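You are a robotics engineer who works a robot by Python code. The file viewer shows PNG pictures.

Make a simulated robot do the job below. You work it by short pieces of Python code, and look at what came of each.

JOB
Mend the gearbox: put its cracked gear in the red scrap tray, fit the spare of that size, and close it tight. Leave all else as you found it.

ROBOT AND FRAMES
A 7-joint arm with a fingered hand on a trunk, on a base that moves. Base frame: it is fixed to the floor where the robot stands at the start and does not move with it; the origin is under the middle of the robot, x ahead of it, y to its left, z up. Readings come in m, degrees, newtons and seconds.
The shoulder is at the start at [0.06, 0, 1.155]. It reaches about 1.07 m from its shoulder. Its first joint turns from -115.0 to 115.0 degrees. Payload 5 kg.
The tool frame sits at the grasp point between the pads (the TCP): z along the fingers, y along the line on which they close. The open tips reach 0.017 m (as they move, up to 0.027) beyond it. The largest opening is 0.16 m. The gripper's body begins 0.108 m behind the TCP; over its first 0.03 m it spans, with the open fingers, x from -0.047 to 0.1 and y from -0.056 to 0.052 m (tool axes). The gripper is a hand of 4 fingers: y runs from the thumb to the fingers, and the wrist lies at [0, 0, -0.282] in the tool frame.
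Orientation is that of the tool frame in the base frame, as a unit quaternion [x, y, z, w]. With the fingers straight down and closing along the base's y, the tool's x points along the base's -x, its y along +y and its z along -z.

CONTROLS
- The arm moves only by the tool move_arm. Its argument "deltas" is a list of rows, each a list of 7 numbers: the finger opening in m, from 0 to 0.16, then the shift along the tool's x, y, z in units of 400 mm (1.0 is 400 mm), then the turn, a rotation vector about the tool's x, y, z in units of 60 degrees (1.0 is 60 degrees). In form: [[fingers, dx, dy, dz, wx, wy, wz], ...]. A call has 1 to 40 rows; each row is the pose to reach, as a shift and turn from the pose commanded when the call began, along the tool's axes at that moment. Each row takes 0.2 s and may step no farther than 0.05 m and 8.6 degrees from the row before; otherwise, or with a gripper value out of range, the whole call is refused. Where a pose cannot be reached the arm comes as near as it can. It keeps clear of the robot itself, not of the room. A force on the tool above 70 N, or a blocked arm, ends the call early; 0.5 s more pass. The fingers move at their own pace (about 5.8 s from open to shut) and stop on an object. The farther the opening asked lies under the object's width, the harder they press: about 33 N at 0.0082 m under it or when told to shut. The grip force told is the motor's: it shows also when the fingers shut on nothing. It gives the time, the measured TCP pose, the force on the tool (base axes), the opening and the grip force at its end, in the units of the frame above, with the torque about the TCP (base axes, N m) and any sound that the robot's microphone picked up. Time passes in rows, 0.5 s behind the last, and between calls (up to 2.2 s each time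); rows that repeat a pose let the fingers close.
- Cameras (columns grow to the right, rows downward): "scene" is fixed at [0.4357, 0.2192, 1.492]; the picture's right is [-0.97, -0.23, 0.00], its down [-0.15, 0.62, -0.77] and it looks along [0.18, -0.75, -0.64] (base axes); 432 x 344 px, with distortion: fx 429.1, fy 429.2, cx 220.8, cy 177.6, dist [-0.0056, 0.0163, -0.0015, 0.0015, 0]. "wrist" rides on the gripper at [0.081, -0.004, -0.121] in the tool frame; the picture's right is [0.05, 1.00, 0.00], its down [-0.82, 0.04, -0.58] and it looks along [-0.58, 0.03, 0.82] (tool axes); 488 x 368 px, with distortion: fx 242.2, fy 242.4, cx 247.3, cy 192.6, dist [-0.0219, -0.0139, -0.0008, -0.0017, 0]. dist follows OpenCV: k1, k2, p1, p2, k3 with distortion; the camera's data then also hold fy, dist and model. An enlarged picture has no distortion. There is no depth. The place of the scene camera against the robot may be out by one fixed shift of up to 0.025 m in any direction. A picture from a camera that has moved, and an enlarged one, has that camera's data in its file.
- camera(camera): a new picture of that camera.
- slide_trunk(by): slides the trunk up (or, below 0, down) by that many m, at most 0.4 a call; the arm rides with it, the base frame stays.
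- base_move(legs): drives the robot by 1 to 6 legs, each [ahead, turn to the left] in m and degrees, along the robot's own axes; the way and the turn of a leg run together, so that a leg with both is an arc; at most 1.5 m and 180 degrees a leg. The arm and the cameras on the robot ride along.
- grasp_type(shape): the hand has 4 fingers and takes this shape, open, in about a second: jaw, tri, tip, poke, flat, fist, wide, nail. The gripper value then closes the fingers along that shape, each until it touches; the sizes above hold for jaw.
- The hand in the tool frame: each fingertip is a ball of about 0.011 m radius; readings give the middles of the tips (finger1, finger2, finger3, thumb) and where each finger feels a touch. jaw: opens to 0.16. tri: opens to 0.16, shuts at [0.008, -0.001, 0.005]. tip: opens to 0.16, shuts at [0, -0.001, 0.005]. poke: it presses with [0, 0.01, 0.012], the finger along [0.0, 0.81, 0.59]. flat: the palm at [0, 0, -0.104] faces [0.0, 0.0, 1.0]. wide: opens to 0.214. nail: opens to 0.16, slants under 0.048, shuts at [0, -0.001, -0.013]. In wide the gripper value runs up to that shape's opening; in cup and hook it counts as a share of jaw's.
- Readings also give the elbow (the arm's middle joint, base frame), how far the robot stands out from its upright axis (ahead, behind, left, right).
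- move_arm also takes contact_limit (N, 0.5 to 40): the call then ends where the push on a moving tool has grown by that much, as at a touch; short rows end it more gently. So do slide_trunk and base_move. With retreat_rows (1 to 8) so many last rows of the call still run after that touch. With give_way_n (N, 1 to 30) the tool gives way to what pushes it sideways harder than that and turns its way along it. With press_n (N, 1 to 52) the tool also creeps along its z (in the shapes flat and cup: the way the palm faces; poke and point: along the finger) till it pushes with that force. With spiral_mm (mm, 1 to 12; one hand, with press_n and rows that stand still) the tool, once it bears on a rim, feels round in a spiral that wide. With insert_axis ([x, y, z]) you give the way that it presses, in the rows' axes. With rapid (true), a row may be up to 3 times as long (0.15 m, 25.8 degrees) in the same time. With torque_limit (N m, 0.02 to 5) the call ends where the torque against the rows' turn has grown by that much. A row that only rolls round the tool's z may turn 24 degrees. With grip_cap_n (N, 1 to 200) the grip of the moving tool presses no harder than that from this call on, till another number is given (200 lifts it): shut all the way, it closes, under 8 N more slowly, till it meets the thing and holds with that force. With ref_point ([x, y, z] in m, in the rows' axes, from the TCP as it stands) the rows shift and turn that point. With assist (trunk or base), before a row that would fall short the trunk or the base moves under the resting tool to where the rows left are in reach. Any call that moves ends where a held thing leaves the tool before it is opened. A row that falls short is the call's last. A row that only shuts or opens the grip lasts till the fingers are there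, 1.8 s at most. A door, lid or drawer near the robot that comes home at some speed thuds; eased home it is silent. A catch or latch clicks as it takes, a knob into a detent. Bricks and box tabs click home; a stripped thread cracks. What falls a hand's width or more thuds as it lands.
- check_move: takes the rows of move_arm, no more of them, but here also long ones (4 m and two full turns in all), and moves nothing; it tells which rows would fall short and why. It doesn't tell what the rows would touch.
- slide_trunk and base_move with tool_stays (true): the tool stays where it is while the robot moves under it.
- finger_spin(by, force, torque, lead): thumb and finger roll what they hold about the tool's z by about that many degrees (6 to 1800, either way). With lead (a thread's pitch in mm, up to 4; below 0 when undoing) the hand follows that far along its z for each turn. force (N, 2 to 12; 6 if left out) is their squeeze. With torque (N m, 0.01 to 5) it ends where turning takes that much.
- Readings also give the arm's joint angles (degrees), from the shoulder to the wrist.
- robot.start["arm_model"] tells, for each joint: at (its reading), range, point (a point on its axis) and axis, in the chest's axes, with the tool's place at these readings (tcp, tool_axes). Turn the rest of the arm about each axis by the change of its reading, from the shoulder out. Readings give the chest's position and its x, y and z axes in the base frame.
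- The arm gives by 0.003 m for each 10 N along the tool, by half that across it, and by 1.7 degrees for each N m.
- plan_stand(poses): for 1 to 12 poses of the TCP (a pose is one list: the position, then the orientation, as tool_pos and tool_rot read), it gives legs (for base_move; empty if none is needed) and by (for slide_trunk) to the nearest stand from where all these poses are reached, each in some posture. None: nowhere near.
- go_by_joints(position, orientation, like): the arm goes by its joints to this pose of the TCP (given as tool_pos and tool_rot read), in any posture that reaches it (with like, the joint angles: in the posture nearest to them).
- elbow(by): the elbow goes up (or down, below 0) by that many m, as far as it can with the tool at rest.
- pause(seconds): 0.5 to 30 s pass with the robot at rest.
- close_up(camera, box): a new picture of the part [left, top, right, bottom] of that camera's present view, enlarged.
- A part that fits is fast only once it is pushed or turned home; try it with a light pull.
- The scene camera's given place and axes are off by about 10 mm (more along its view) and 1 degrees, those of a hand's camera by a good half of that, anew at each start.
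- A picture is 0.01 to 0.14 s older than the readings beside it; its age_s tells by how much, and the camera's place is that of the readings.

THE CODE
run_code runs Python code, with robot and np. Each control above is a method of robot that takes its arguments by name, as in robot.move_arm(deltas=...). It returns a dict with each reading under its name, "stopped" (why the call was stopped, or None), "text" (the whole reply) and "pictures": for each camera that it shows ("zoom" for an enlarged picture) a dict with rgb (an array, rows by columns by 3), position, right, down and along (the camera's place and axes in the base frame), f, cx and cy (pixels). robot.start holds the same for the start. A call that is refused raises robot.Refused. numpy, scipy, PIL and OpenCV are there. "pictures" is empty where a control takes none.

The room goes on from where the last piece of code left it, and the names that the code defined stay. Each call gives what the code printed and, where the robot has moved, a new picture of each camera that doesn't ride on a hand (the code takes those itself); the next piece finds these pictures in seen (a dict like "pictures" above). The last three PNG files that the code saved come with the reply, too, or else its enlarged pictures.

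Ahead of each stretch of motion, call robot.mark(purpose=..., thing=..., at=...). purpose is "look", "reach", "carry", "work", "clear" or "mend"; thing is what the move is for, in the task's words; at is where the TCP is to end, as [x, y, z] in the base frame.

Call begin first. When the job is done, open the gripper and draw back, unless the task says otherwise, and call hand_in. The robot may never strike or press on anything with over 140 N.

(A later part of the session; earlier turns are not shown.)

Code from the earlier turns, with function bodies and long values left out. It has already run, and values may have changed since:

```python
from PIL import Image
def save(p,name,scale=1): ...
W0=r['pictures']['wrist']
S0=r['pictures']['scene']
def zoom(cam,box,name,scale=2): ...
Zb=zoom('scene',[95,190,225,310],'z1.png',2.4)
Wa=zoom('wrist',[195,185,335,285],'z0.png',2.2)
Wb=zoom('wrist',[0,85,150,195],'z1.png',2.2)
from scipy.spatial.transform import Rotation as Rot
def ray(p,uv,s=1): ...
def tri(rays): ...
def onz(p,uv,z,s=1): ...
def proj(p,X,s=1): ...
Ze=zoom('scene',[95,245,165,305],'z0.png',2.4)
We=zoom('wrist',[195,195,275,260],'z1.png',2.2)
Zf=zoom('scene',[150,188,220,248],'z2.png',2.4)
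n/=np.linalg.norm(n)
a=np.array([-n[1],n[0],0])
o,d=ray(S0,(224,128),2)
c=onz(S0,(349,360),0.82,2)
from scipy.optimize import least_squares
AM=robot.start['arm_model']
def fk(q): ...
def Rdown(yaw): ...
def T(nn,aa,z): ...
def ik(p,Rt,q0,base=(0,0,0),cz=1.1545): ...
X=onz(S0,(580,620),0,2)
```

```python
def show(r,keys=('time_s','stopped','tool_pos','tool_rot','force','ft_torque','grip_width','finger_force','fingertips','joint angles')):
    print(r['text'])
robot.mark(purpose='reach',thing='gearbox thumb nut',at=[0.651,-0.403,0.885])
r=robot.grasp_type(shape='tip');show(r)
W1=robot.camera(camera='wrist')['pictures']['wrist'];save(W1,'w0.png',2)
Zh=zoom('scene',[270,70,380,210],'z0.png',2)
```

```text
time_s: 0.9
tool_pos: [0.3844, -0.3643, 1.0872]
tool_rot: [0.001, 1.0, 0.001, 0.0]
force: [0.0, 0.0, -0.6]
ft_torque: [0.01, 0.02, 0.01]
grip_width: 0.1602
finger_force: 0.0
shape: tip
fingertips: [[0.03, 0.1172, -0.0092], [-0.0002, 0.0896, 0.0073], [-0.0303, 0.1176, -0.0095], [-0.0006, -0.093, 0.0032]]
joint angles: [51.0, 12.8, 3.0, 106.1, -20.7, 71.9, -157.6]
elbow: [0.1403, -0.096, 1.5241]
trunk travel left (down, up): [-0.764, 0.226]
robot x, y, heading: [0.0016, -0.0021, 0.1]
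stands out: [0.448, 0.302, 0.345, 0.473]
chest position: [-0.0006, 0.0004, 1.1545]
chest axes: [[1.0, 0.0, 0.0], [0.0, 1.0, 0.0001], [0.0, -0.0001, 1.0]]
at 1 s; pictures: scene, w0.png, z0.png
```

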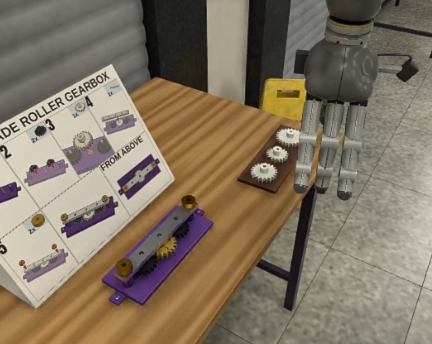

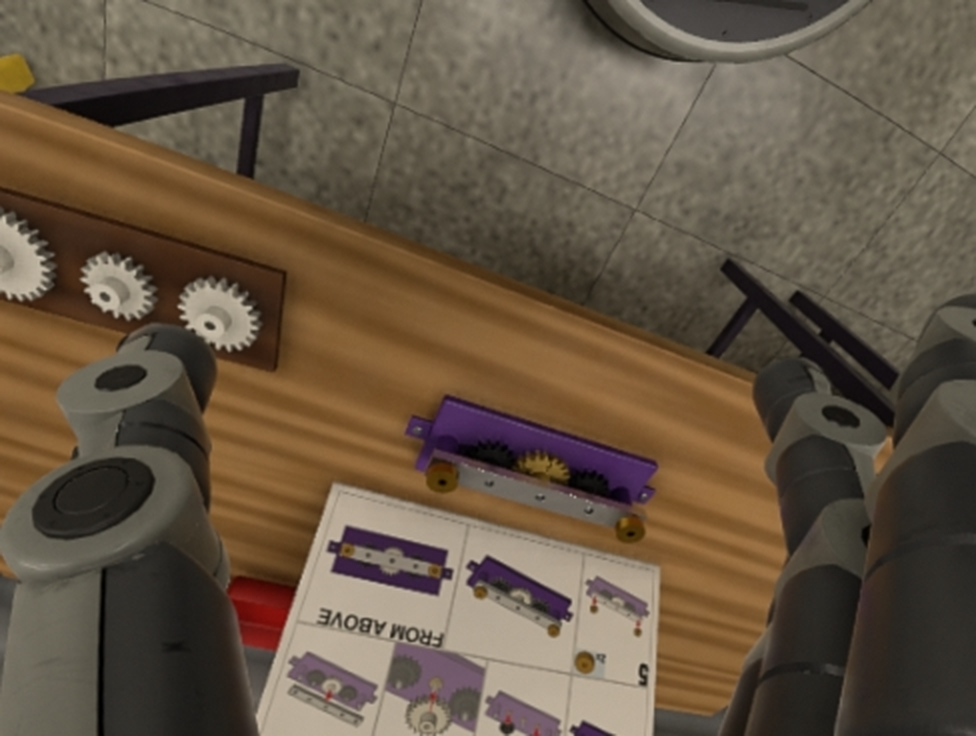

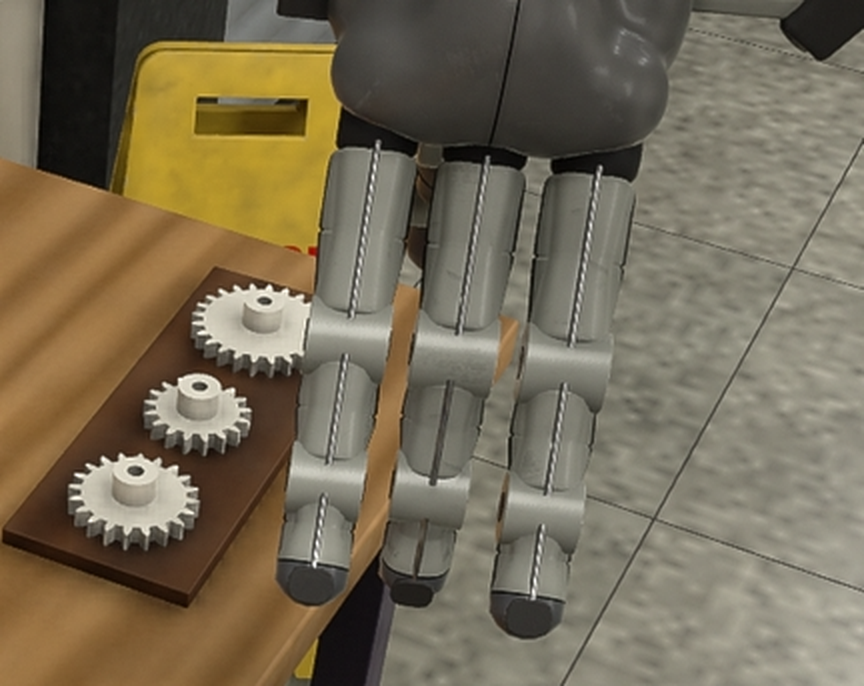

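```python
from scipy.spatial.transform import Slerp
ST={'p':np.array(r['tool_pos']),'R':Rdown(0),'g':0.16,'r':r}
def meas(r=None):
    r=r or ST['r'];return np.array(r['tool_pos']),Rot.from_quat(r['tool_rot'])
def yawof(R): y=R.as_matrix()[:,1]; return np.degrees(np.arctan2(-y[0],y[1]))
def NA(p): p=np.array(p);return np.array([p@n,p@a,p[2]])
def brief(r):
    p,R=meas(r)
    print('t',r['time_s'],'stop:',r['stopped'],'| p',p,'na',NA(p)[:2],'yaw %.1f'%yawof(R),'z',R.as_matrix()[:,2].round(3),'F',r['force'],'T',r['ft_torque'],'w',r['grip_width'],'ff',r['finger_force'])
    known={'stopped','text','time_s','tool_pos','tool_rot','force','ft_torque','grip_width','finger_force','shape','elbow','trunk travel left (down, up)','robot x, y, heading','stands out','chest position','chest axes','pictures'}
    print('   ',{k:v for k,v in r.items() if k not in known})
def rows_from(poses,gs):
    out=[]
    for (p,R),g in zip(poses,gs):
        d=ST['R'].inv().apply(p-ST['p'])/0.4; w=np.degrees((ST['R'].inv()*R).as_rotvec())/60
        out.append([float(g),*map(float,d),*map(float,w)])
    return out
def plan(wps,R1=None,step=0.035,blend=0.03,rspan=(0,1),nmin=1):
    R0=ST['R'];R1=R0 if R1 is None else R1
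    P=[ST['p']]+[np.array(w,float) for w in wps]
    pts=[P[0]]
    for i in range(1,len(P)-1):
        l0=np.linalg.norm(P[i]-P[i-1]);l1=np.linalg.norm(P[i+1]-P[i])
        b=min(blend,l0/2,l1/2);A=P[i]+(P[i-1]-P[i])*b/l0;B=P[i]+(P[i+1]-P[i])*b/l1
        for t in np.linspace(0,1,8): pts.append((1-t)**2*A+2*t*(1-t)*P[i]+t*t*B)
    pts.append(P[-1]);pts=np.array(pts)
    s=np.r_[0,np.cumsum(np.linalg.norm(np.diff(pts,axis=0),axis=1)+1e-12)];L=s[-1]
    ang=np.degrees((R0.inv()*R1).magnitude())/(rspan[1]-rspan[0])
    N=max(nmin,int(np.ceil(max(L/step,ang/8.2)*1.25)))
    t=np.arange(1,N+1)/N;k=0.2;v=1/(1-k)
    u=np.where(t<k,v*t*t/(2*k),np.where(t>1-k,1-v*(1-t)**2/(2*k),v*(t-k/2)))
    sl=Slerp([0,1],Rot.concatenate([R0,R1]))
    return [(np.array([np.interp(x*L,s,pts[:,j]) for j in range(3)]),sl(float(np.clip((x-rspan[0])/(rspan[1]-rspan[0]),0,1)))) for x in u]
def sync(r,keepR=True):
    p,R=meas(r);ST['p']=p
    if not keepR: ST['R']=R
def run(poses,g=None,gs=None,**kw):
    if g is not None: ST['g']=g
    gs=gs or [ST['g']]*len(poses); ST['g']=gs[-1]
    r=robot.move_arm(deltas=rows_from(poses,gs),**kw);ST['r']=r
    if r['stopped'] or 'press_n' in kw or 'give_way_n' in kw:
        p,R=meas(r);ST['p']=p
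        if np.degrees((R.inv()*poses[-1][1]).magnitude())<0.8: ST['R']=poses[-1][1]
        else: ST['R']=R
    else: ST['p'],ST['R']=poses[-1]
    brief(r);return r
def go(wps,yaw=None,g=None,R=None,step=0.035,blend=0.03,rspan=(0,1),nmin=1,hold=0,**kw):
    if yaw is not None: R=Rdown(yaw)
    ps=plan(wps,R,step,blend,rspan,nmin);ps+= [ps[-1]]*hold
    return run(ps,g,**kw)
def wrist(name='w0.png',s=2):
    p=robot.camera(camera='wrist')['pictures']['wrist'];save(p,name,s);return p
robot.mark(purpose='reach',thing='gearbox thumb nut',at=T(.735,-.15,.99).tolist())
r=go([T(.735,-.15,.99)],yaw=-100,g=0.055,nmin=16)
print(ST['p'])
W2=wrist()
```

```text
t 4.6 stop: None | p [ 0.6588 -0.3574  0.989 ] na [ 0.7345 -0.1494] yaw -100.1 z [ 0.     0.003 -1.   ] F [0.4, -0.4, 0.6] T [0.0, -0.02, -0.01] w 0.0553 ff 0.2
    {'fingertips': [[0.0304, 0.1261, -0.0155], [0.0006, 0.0372, 0.0056], [-0.0309, 0.1233, -0.0131], [0.0011, -0.0398, 0.0036]], 'joint angles': [24.7, 49.6, -11.7, 62.6, -13.5, 81.5, -49.2], "joints allow a turn about the tool's z of": [290.0, -140.0]}
[ 0.6591 -0.3582  0.99  ]
at 5 s; pictures: scene, w0.png
```

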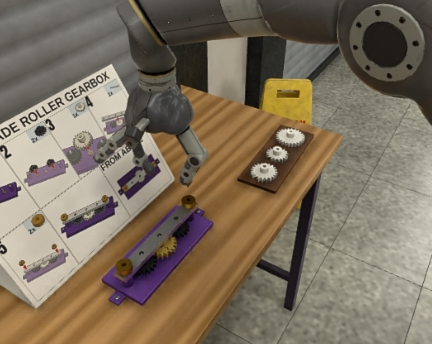

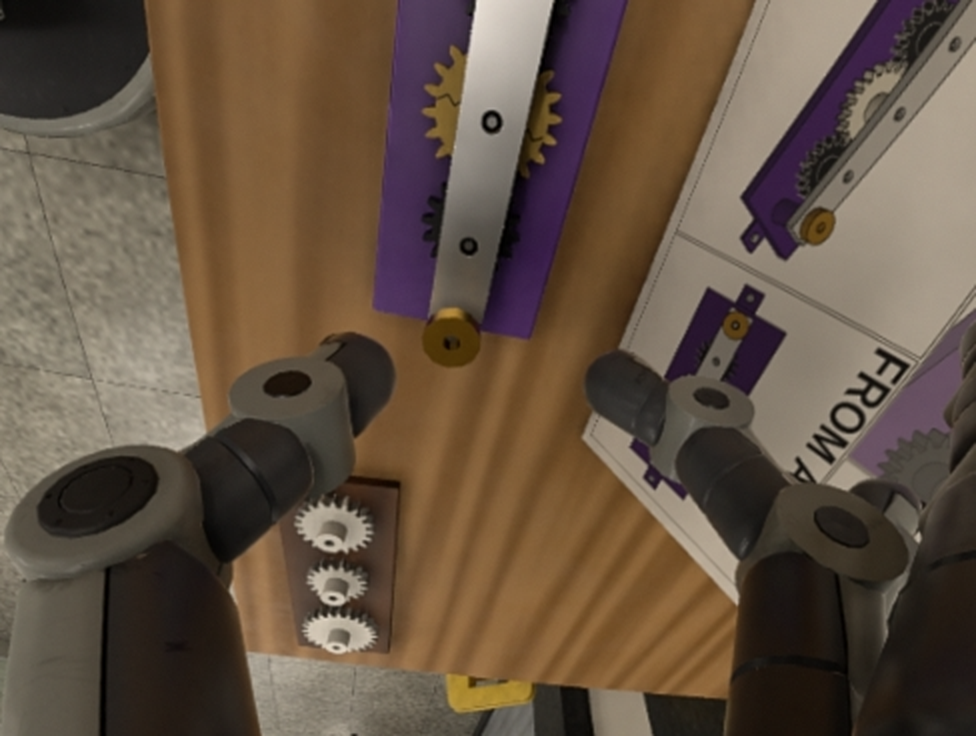

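```python
W2a=zoom('wrist',[170,10,320,195],'z0.png',2.2)
W2b=zoom('wrist',[115,230,225,335],'z1.png',2.2)
Zg=zoom('scene',[230,115,320,195],'z2.png',2.4)
R2=ST['r']
print(R2['text'])
print({k:v for k,v in W2a.items() if k!='rgb'})
```

```text
time_s: 4.6
tool_pos: [0.6588, -0.3574, 0.989]
tool_rot: [0.767, 0.642, 0.001, -0.001]
force: [0.4, -0.4, 0.6]
ft_torque: [0.0, -0.02, -0.01]
grip_width: 0.0553
finger_force: 0.2
shape: tip
fingertips: [[0.0304, 0.1261, -0.0155], [0.0006, 0.0372, 0.0056], [-0.0309, 0.1233, -0.0131], [0.0011, -0.0398, 0.0036]]
joint angles: [24.7, 49.6, -11.7, 62.6, -13.5, 81.5, -49.2]
elbow: [0.3453, -0.1425, 1.3751]
joints allow a turn about the tool's z of: [290.0, -140.0]
trunk travel left (down, up): [-0.764, 0.226]
robot x, y, heading: [0.0016, -0.0021, 0.1]
stands out: [0.804, 0.302, 0.345, 0.422]
chest position: [-0.0006, 0.0005, 1.1545]
chest axes: [[1.0, 0.0, 0.0], [0.0, 1.0, 0.0], [0.0, 0.0, 1.0]]
{'position': array([ 0.6699, -0.2772,  1.1104]), 'right': array([ 0.9922, -0.1246,  0.0014]), 'down': array([-0.1029, -0.8126,  0.5737]), 'along': array([-0.0703, -0.5694, -0.819 ]), 'f': 478.0, 'cx': 247.8, 'cy': 367.6, 'age_s': 0.108}
at 5 s; pictures: z0.png, z1.png, z2.png
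```

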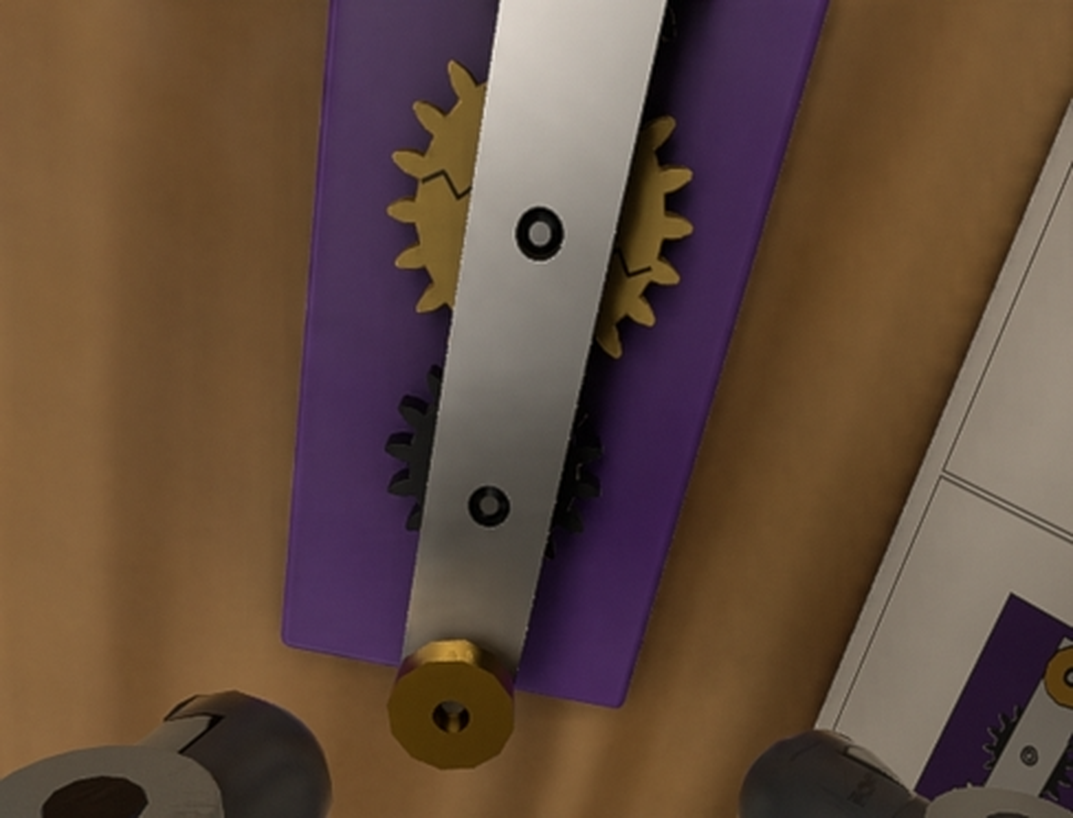

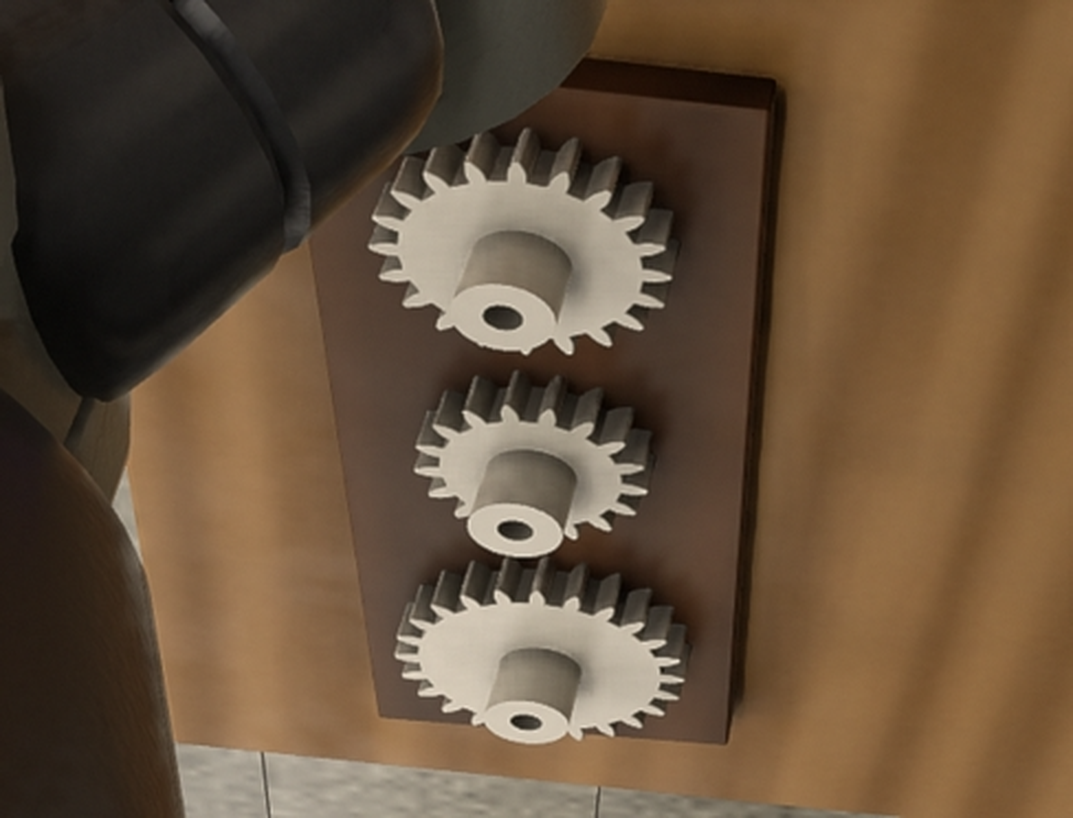

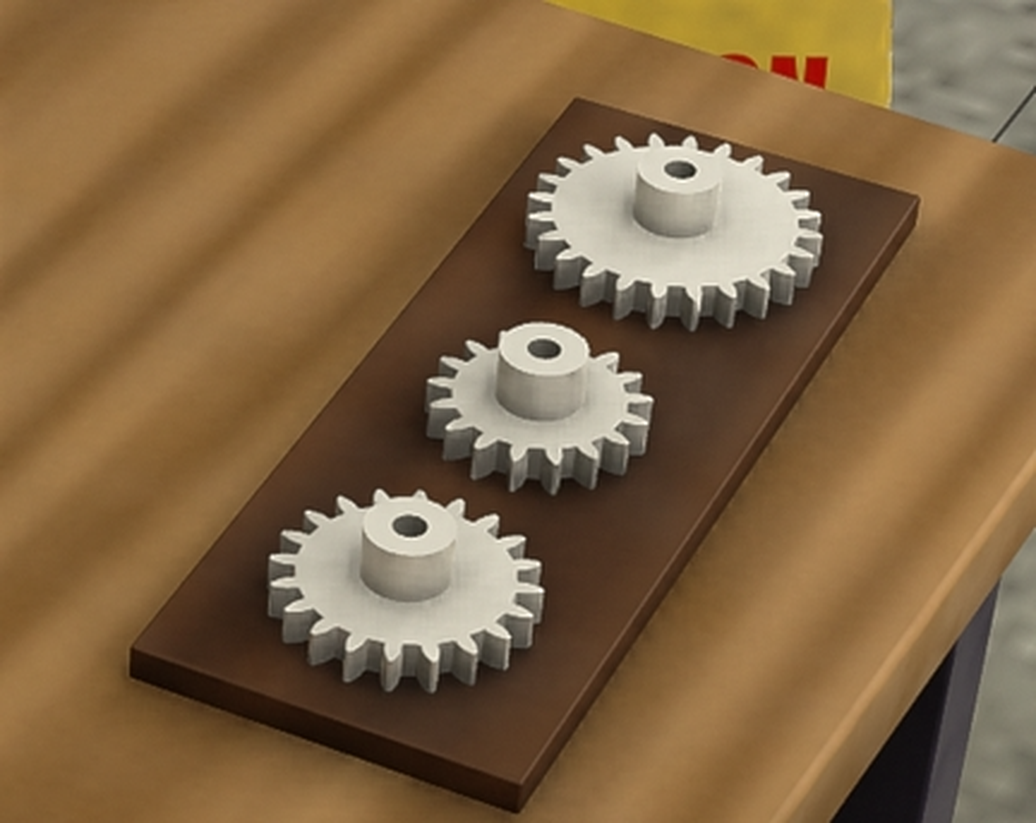

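```python
print([onz(W2,uv,0,2)[:2] for uv in [(0,150),(0,300),(0,480),(200,420)]])
robot.mark(purpose='reach',thing='gearbox',at=ST['p'].tolist())
r=robot.base_move(legs=[[0,-90],[0.22,0],[0.215,73]],tool_stays=True);ST['r']=r;print(r['text'])
W3=wrist()
```

```text
[array([-0.4138, -0.2949]), array([-0.6571, -0.6227]), array([-1.1411, -1.2282]), array([-0.3091, -1.0631])]
time_s: 32.7
tool_pos: [0.6592, -0.3456, 0.9886]
tool_rot: [0.76, 0.65, -0.001, -0.001]
force: [-0.1, 0.4, 0.3]
ft_torque: [0.01, -0.03, 0.02]
grip_width: 0.0553
finger_force: 0.0
shape: tip
fingertips: [[0.0304, 0.1261, -0.0155], [0.0006, 0.0372, 0.0056], [-0.0309, 0.1233, -0.0131], [0.0011, -0.0398, 0.0036]]
joint angles: [-28.5, 19.6, -8.6, 113.0, -10.8, 55.9, -3.8]
elbow: [0.3453, -0.3621, 1.5068]
trunk travel left (down, up): [-0.765, 0.225]
robot x, y, heading: [0.1196, -0.377, -15.6]
stands out: [0.651, 0.302, 0.345, 0.345]
chest position: [0.124, -0.3776, 1.1544]
chest axes: [[0.9635, -0.2676, -0.0001], [0.2676, 0.9635, 0.0], [0.0001, 0.0, 1.0]]
at 33 s; pictures: scene, w0.png
```

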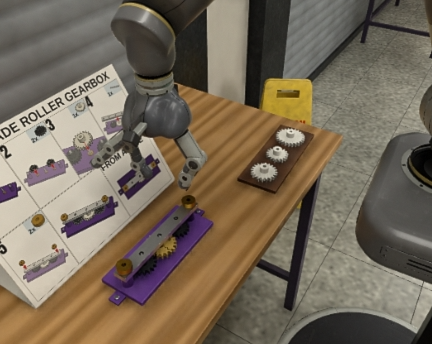

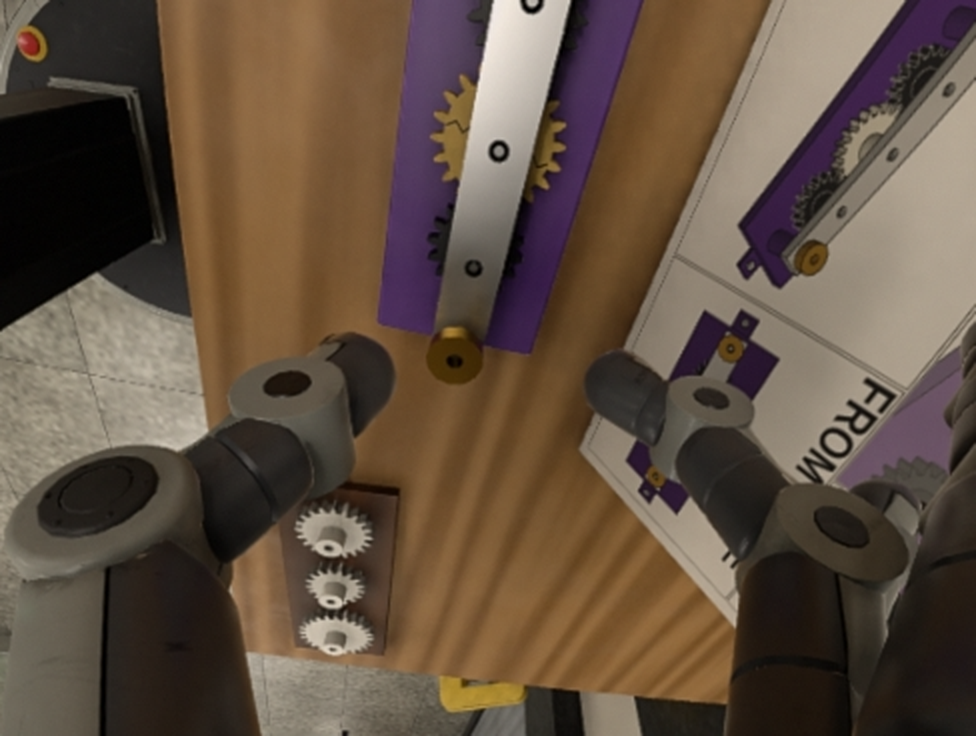

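```python
sync(r,keepR=False);R3=r
W3a=zoom('wrist',[170,15,320,200],'z0.png',2.2)
W3b=zoom('wrist',[115,230,225,335],'z1.png',2.2)
Z3=zoom('scene',[125,145,205,205],'z2.png',2.4)
def camR(p):
    M=np.stack([p['right'],p['down'],p['along']],1);return Rot.from_matrix(M)
for p,rr in ((W0,robot.start),(W1,robot.start),(W2,R2),(W3,R3),(W3a,R3)):
    tp,tR=meas(rr);print(tR.inv().apply(p['position']-tp),np.degrees((tR.inv()*camR(p)).as_rotvec()))
```

```text
[ 0.0817 -0.0048 -0.1199] [-28.0586 -26.7757  83.895 ]
[ 0.0817 -0.0048 -0.1199] [-28.0716 -26.7686  83.8997]
[ 0.0812 -0.0032 -0.1212] [-28.1276 -26.5713  84.0711]
[ 0.0809 -0.003  -0.1209] [-28.1078 -26.7685  83.9726]
[ 0.0809 -0.003  -0.1209] [-28.1078 -26.7685  83.9726]
at 33 s; pictures: z0.png, z1.png, z2.png
```

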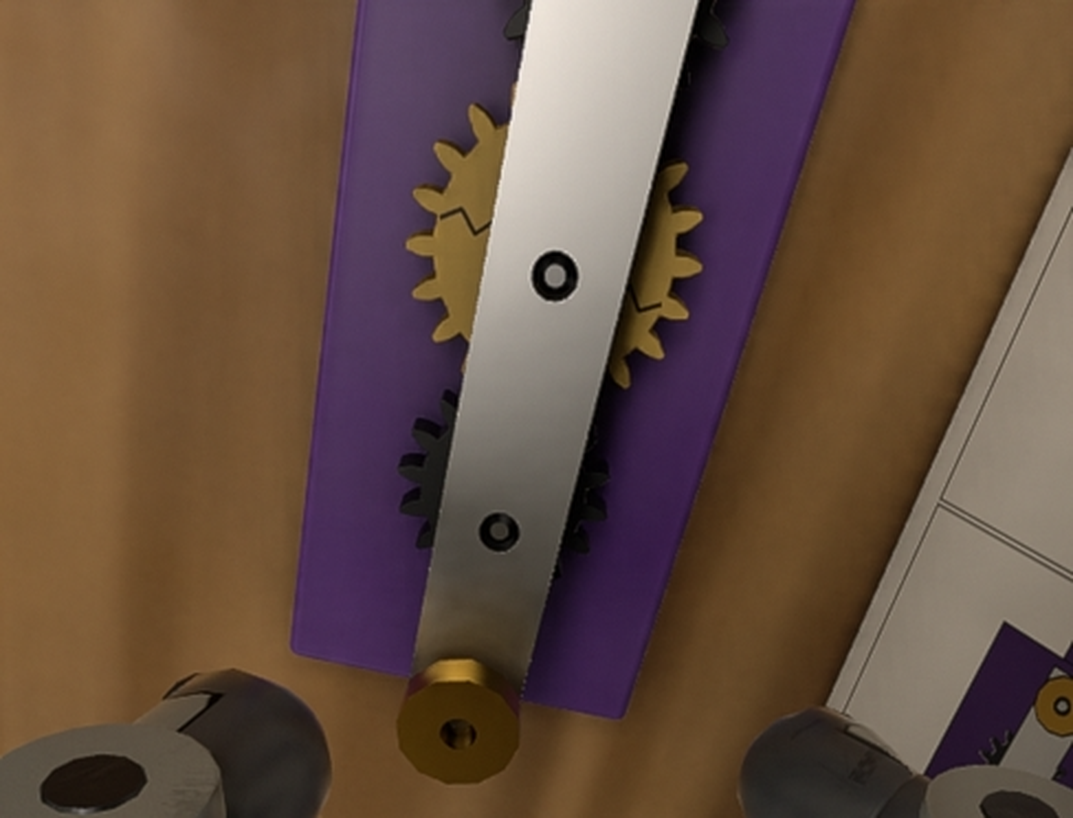

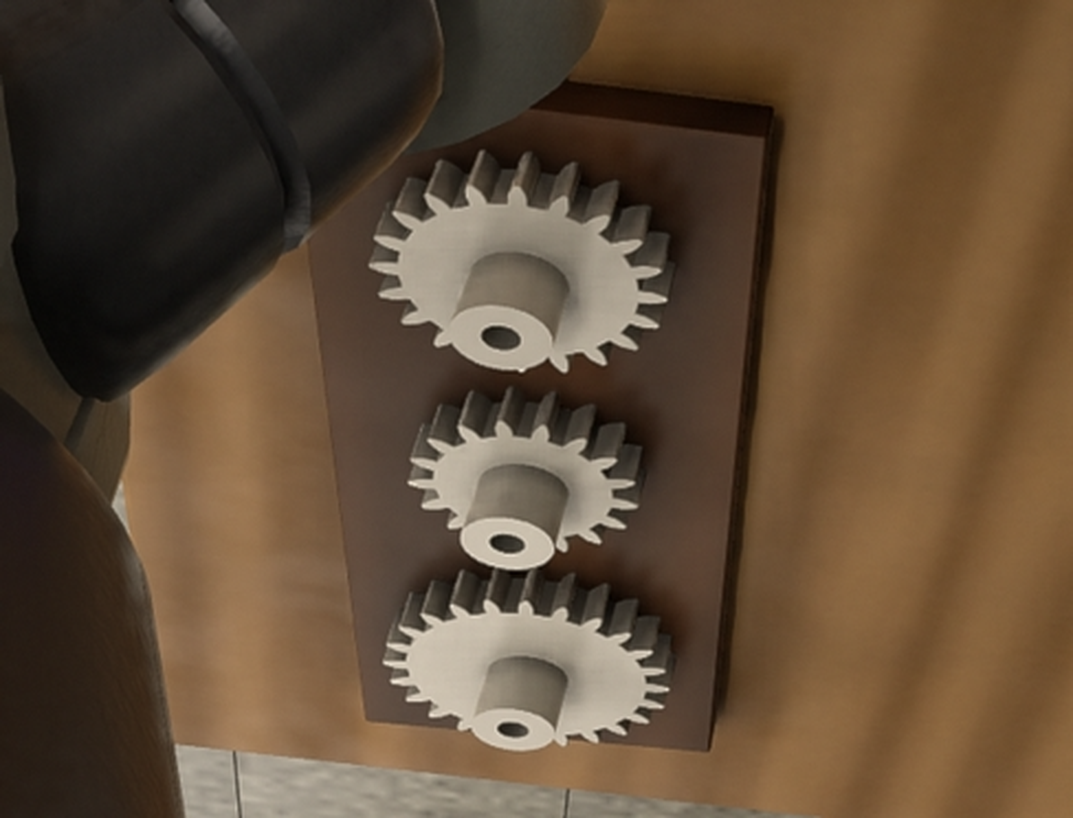

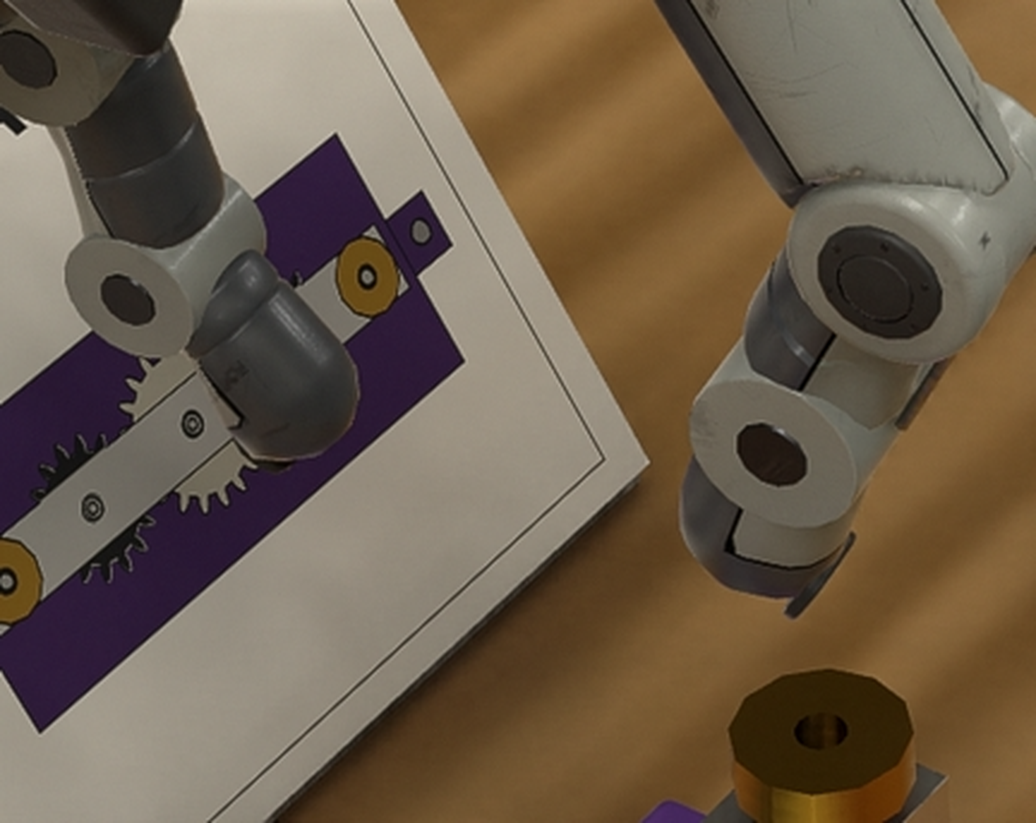

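```python
OBS=[] # (name,pic,uv,scale,poseid or 'S')
def add(pic,s,pid,**k):
    for nm,uv in k.items(): OBS.append((nm,pic,uv,s,pid))
add(Zb,2.4,'S',nA=(713,66),nB=(270,511),h1=(626,191),h2=(513,307),h3=(390,433),sA=(778,141),sB=(220,733),bA=(779,91),bB=(281,612))
add(Zf,2.4,'S',nA=(565,160),h1=(391.5,411.5),h2=(165,643),sA=(695,310),bA=(697,209))
add(Ze,2.4,'S',nB=(432.5,269.5),h3=(673,112.5),sB=(332,712),bB=(455,468))
add(Wa,2.2,0,nA=(200,452),nB=(921,651),h1=(378,456),h2=(573,510),h3=(758,563),sA=(104,256),sB=(968,513),bA=(165,353),bB=(982,590))
add(We,2.2,0,nA=(362.5,579.5),h1=(656,585),h2=(978.5,677),sA=(203,256),bA=(305,414))
add(Zg,2.4,'S',g20=(409,525),g16=(544,348),g24=(680,169),c1=(131,650),c2=(521,783),c3=(576,97),c4=(919,197))
add(Wb,2.2,0,g20=(770,576),g16=(406,477),c1=(987,730),c2=(1017,409))
add(W2a,2.2,2,nA=(451,716),h1=(489,506),h2=(539.5,233.5))
add(W2b,2.2,2,g20=(502,317),g16=(515,530),g24=(526,722),c1=(768,109),c3=(726,743),c4=(380,716))
add(W3a,2.2,3,nA=(458,734),h1=(499,531.5),h2=(555,276))
add(W3b,2.2,3,g20=(500,338),g16=(507,543.5),g24=(514,729),c1=(765,136),c3=(709,750),c4=(366,720))
GROUPS=[['nA','nB'],['h1','h2','h3','bA','bB'],['sA','sB'],['g20','g16','g24'],['c1','c2','c3','c4']]
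CAL={'w':np.zeros(6),'s':np.zeros(6)}
def corr(p,c,e=None):
    M=camR(p).as_matrix();pos=np.array(p['position'])+M@c[:3];M=M@Rot.from_rotvec(c[3:]).as_matrix()
    if e is not None: pos=pos+e[:3];M=Rot.from_rotvec(e[3:]).as_matrix()@M
    q={k:v for k,v in p.items()};q.update(position=pos,right=M[:,0],down=M[:,1],along=M[:,2]);return q
def CW(p): return corr(p,CAL['w'])
def CS(p): return corr(p,CAL['s'])
def bundle(sp=0.0003,sr=0.0006,verbose=True,extra=None):
    names=sorted({o[0] for o in OBS});pids=sorted({o[4] for o in OBS if o[4]!='S'})
    X0=np.array([tri([ray(o[1],o[2],o[3]) for o in OBS if o[0]==k])[0] for k in names])
    def f(x):
        cw,cs=x[:6],x[6:12];E=x[12:12+6*len(pids)].reshape(-1,6);X=x[12+6*len(pids):].reshape(-1,3);res=[];cache={}
        for nm,pic,uv,s,pid in OBS:
            if id(pic) not in cache: cache[id(pic)]=corr(pic,cs) if pid=='S' else corr(pic,cw,E[pids.index(pid)])
            res+=list((proj(cache[id(pic)],X[names.index(nm)],s)[0]-uv)/1.0)
        for g in GROUPS:
            g=[k for k in g if k in names]
            z=np.array([X[names.index(k)][2] for k in g]);res+=list((z-z.mean())/0.0001)
        res+=list(cw[:3]/0.005)+list(cw[3:]/0.01)+list(cs[:3]/0.02)+list(cs[3:]/0.018)+list(E[:,:3].ravel()/sp)+list(E[:,3:].ravel()/sr)
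        if extra: res+=list(extra(cw,cs,dict(zip(names,X))))
        return np.array(res)
    s=least_squares(f,np.r_[np.zeros(12+6*len(pids)),X0.ravel()],x_scale=0.001,loss='soft_l1',f_scale=2)
    sd=np.sqrt(np.diag(np.linalg.inv(s.jac.T@s.jac)));x=s.x;k0=12+6*len(pids)
    CAL['w'],CAL['s']=x[:6],x[6:12];CAL['E']=dict(zip(pids,x[12:k0].reshape(-1,6)))
    P=dict(zip(names,x[k0:].reshape(-1,3)))
    print('rms px',np.sqrt(np.mean(s.fun[:2*len(OBS)]**2)));print('w',x[:6],sd[:6]);print('s',x[6:12],sd[6:12])
    if verbose:
        print(CAL['E'])
        for i,k in enumerate(names): print(k,P[k],NA(P[k])[:2],sd[k0+3*i:k0+3*i+3])
    print('big',[(o[0],o[4],s.fun[2*i:2*i+2].round(1)) for i,o in enumerate(OBS) if np.abs(s.fun[2*i:2*i+2]).max()>2.2])
    return P
P=bundle()
print([np.linalg.norm(P[i]-P[j]) for i,j in (('h1','h2'),('h2','h3'),('nA','nB'))], np.degrees(np.arctan2(*(P['nB']-P['nA'])[:2])))
```

```text
rms px 0.6102365558055718
w [-0.0005  0.0027  0.0026  0.0024  0.0023 -0.0002] [0.0018 0.0032 0.0042 0.0013 0.0046 0.0065]
s [ 0.0085 -0.0038 -0.0081 -0.001   0.0101  0.0052] [0.0059 0.0046 0.0054 0.0024 0.0064 0.0054]
{0: array([ 0.    ,  0.    ,  0.    , -0.    , -0.0001,  0.0001]), 2: array([ 0.0002, -0.0001,  0.    , -0.0003, -0.    ,  0.0012]), 3: array([-0.0002,  0.0001, -0.    ,  0.0003,  0.    , -0.0014])}
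bA [ 0.6155 -0.4086  0.8827] [ 0.708  -0.2109] [0.0008 0.0008 0.0054]
bB [ 0.6895 -0.1931  0.8827] [0.7158 0.0168] [0.0024 0.002  0.0054]
c1 [ 0.5592 -0.5562  0.8413] [ 0.6973 -0.3686] [0.0008 0.0007 0.0054]
c2 [ 0.4647 -0.5293  0.8413] [ 0.5991 -0.3705] [0.0007 0.0007 0.0054]
c3 [ 0.4852 -0.814   0.8413] [ 0.7018 -0.6368] [0.0027 0.0021 0.0054]
c4 [ 0.3909 -0.7863  0.8413] [ 0.6035 -0.6378] [0.0026 0.0022 0.0054]
g16 [ 0.4778 -0.6618  0.866 ] [ 0.6503 -0.4934] [0.0016 0.0011 0.0054]
g20 [ 0.4996 -0.5856  0.8659] [ 0.6489 -0.4141] [0.001  0.0007 0.0054]
g24 [ 0.4531 -0.7477  0.8659] [ 0.6518 -0.5827] [0.0022 0.0017 0.0054]
h1 [ 0.648  -0.3562  0.8828] [ 0.7238 -0.1514] [0.0012 0.0012 0.0054]
h2 [ 0.6656 -0.3053  0.8828] [ 0.7258 -0.0976] [0.0015 0.0015 0.0054]
h3 [ 0.6832 -0.2545  0.8827] [ 0.7278 -0.0439] [0.0019 0.0018 0.0054]
nA [ 0.6332 -0.3991  0.8977] [ 0.7222 -0.1967] [0.0009 0.001  0.0053]
nB [ 0.6979 -0.2116  0.8977] [0.7292 0.0015] [0.0023 0.002  0.0054]
sA [ 0.6229 -0.4291  0.8399] [ 0.7211 -0.2285] [0.0007 0.0009 0.0055]
sB [ 0.7084 -0.1816  0.8398] [0.7305 0.0332] [0.0025 0.0022 0.0055]
big [('bB', 0, array([ 1.1, -2.7]))]
[np.float64(0.053836935179613334), np.float64(0.05376470944860868), np.float64(0.19839648529831203)] 19.03345579759283
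at 33 s; pictures: none, as the robot has not moved
```

```python
from PIL import ImageDraw
def overlay(p,curves,name,s=2.2,pts=()):
    im=Image.fromarray(np.asarray(p['rgb']).astype(np.uint8));im=im.resize((int(im.width*s),int(im.height*s)),Image.LANCZOS);d=ImageDraw.Draw(im)
    for c in curves:
        for u,v in proj(p,np.array(c),s): d.ellipse([u-.8,v-.8,u+.8,v+.8],fill=(0,255,0))
    for X in pts:
        u,v=proj(p,X,s)[0];d.line([u-6,v,u+6,v],fill=(255,0,0));d.line([u,v-6,u,v+6],fill=(255,0,0))
    im.save(name)
def circ(c,r,nrm=(0,0,1),N=48):
    nrm=np.array(nrm,float);nrm/=np.linalg.norm(nrm);u=np.cross(nrm,[1,0.1,0]);u/=np.linalg.norm(u);v=np.cross(nrm,u)
    t=np.linspace(0,2*np.pi,N,endpoint=False);return np.array(c)+r*(np.outer(np.cos(t),u)+np.outer(np.sin(t),v))
def tips(r): p,R=meas(r);return p+R.apply(np.array(r['fingertips']))
W3c=zoom('wrist',[140,140,350,250],'z0.png',2.2)
tp=tips(R3)[[1,3]]
q=CW(W3c);overlay(q,[circ(t,.011,t-q['position']) for t in tp],'z0.png',2.2,tp)
q=CS(Z3);overlay(q,[circ(t,.011,t-q['position']) for t in tp],'z1.png',2.4,tp)
```

```text
at 33 s; pictures: z0.png, z1.png
```

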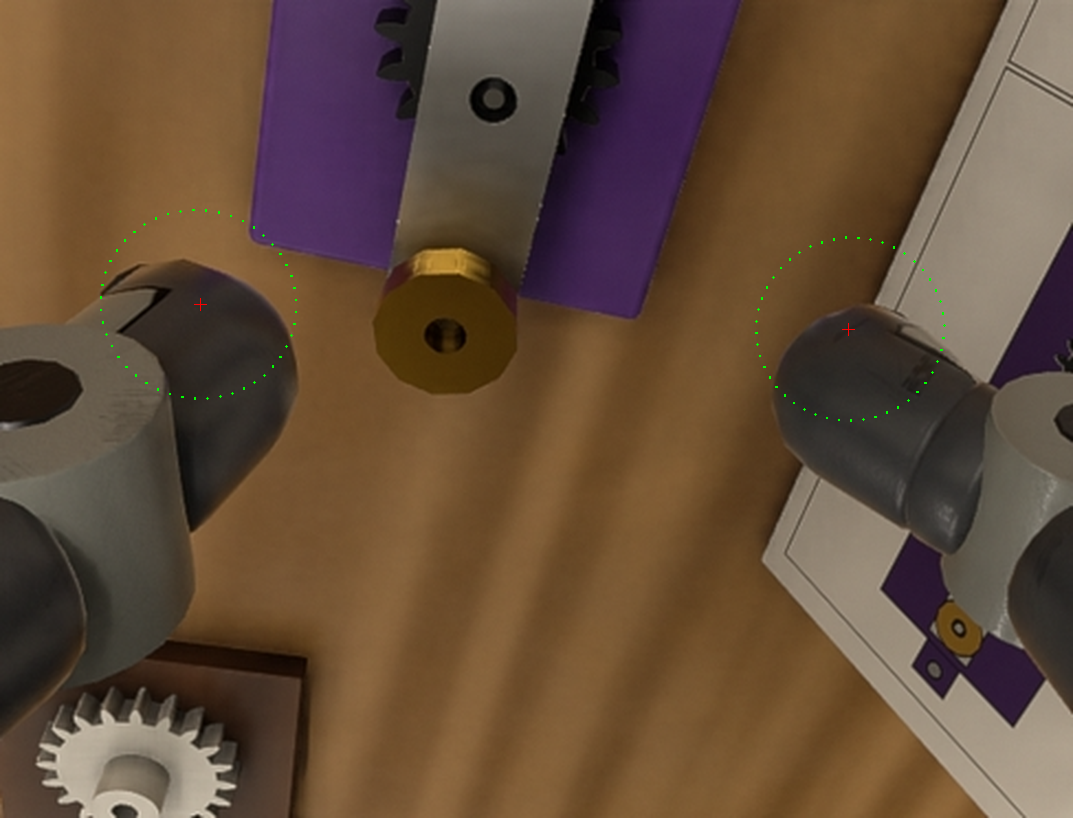

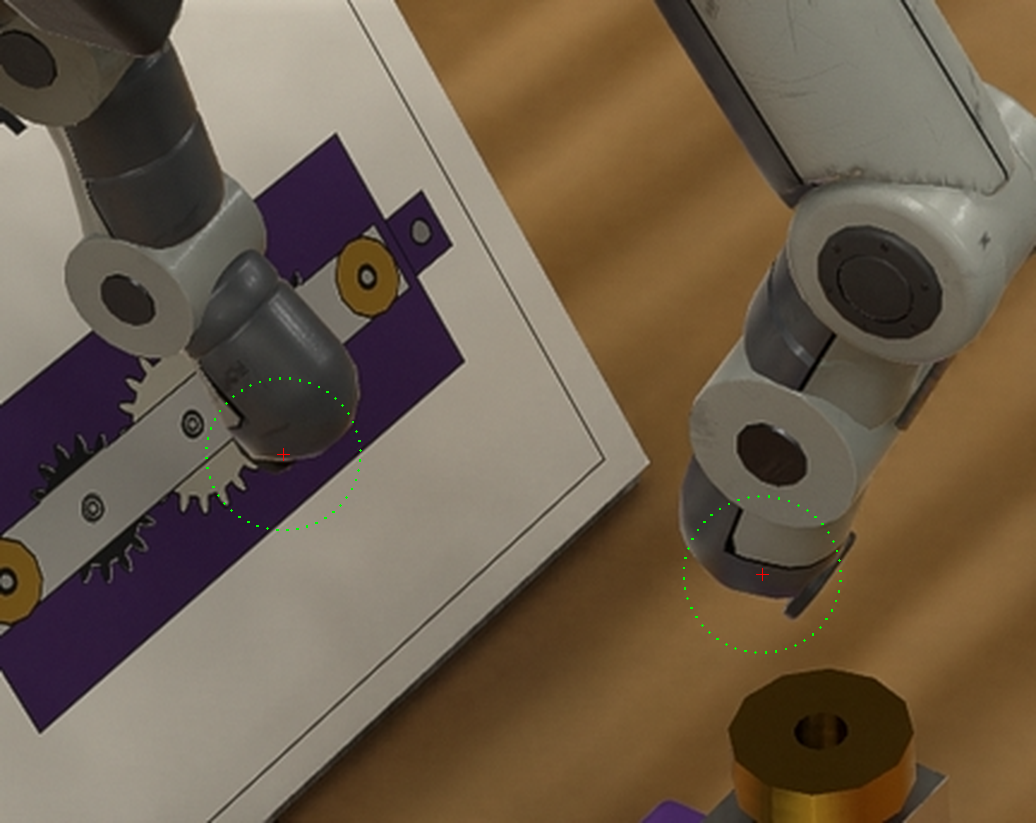

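```python
TIPOBS=[(W3c,'w',2.2,tips(R3)[1],(862,393)),(W3c,'w',2.2,tips(R3)[3],(203,362)),(Z3,'s',2.4,tips(R3)[1],(284,387)),(Z3,'s',2.4,tips(R3)[3],(757,520))]
def extra(cw,cs,X):
    res=[]
    for pic,k,s,t,uv in TIPOBS: res+=list((proj(corr(pic,cw if k=='w' else cs),t,s)[0]-uv)/8)
    return res
P=bundle(extra=extra)
print([np.linalg.norm(P[i]-P[j]) for i,j in (('h1','h2'),('h2','h3'),('nA','nB'))], np.degrees(np.arctan2(*(P['nB']-P['nA'])[:2])))
q=CW(W3c);overlay(q,[circ(t,.011,t-q['position']) for t in tp]+[circ(P['nA'],.015),circ(P['nA']-[0,0,.012],.015)],'z0.png',2.2,tp)
q=CS(Z3);overlay(q,[circ(t,.011,t-q['position']) for t in tp],'z1.png',2.4,tp)
q=CS(Zf);overlay(q,[circ(P['nA'],.015),circ(P['nA']-[0,0,.012],.015),circ(P['nA']-[0,0,.015],.015),circ(P['h1'],.0045)],'z2.png',2.4)
```

```text
rms px 0.6138523589554071
w [-0.0023 -0.0042  0.0073  0.0024  0.0091 -0.0099] [0.0009 0.0006 0.0016 0.0013 0.0026 0.0041]
s [ 0.0158  0.004  -0.0086 -0.0009  0.0017 -0.0028] [0.0035 0.0022 0.0036 0.0024 0.0039 0.0036]
{0: array([ 0.    ,  0.    ,  0.0002, -0.    , -0.0003,  0.0002]), 2: array([ 0.0002, -0.0002, -0.0001, -0.0002, -0.0001,  0.001 ]), 3: array([-0.0002,  0.0002, -0.0001,  0.0005, -0.    , -0.0016])}
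bA [ 0.6153 -0.407   0.8729] [ 0.7073 -0.2095] [0.0004 0.0006 0.0012]
bB [ 0.6872 -0.1892  0.873 ] [0.7125 0.0198] [0.0012 0.0013 0.0012]
c1 [ 0.5602 -0.5563  0.8315] [ 0.6983 -0.3683] [0.0006 0.0006 0.0013]
c2 [ 0.4648 -0.5303  0.8315] [ 0.5995 -0.3714] [0.0006 0.0006 0.0013]
c3 [ 0.4888 -0.8167  0.8315] [ 0.7061 -0.6383] [0.0017 0.0015 0.0013]
c4 [ 0.3935 -0.7899  0.8315] [ 0.6071 -0.6405] [0.0016 0.0016 0.0013]
g16 [ 0.4796 -0.6635  0.8563] [ 0.6525 -0.4944] [0.0011 0.0008 0.0013]
g20 [ 0.5007 -0.5865  0.8563] [ 0.6501 -0.4146] [0.0008 0.0006 0.0013]
g24 [ 0.4558 -0.7503  0.8563] [ 0.655  -0.5844] [0.0014 0.0012 0.0013]
h1 [ 0.6474 -0.354   0.873 ] [ 0.7225 -0.1494] [0.0005 0.0008 0.0012]
h2 [ 0.6644 -0.3025  0.873 ] [ 0.7238 -0.0952] [0.0007 0.001  0.0012]
h3 [ 0.6816 -0.2512  0.873 ] [ 0.7252 -0.0411] [0.001  0.0011 0.0012]
nA [ 0.6329 -0.3973  0.8881] [ 0.7214 -0.1951] [0.0004 0.0007 0.0011]
nB [ 0.6958 -0.2077  0.888 ] [0.7261 0.0046] [0.0012 0.0013 0.0011]
sA [ 0.6229 -0.4276  0.8299] [ 0.7207 -0.227 ] [0.0004 0.0006 0.0013]
sB [ 0.706  -0.1775  0.8298] [0.727  0.0365] [0.0013 0.0014 0.0013]
big [('bB', 0, array([ 1.1, -2.6]))]
[np.float64(0.05423344520802981), np.float64(0.05409837987762778), np.float64(0.19976001336524793)] 18.356383748731268
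at 33 s; pictures: z0.png, z1.png, z2.png
```

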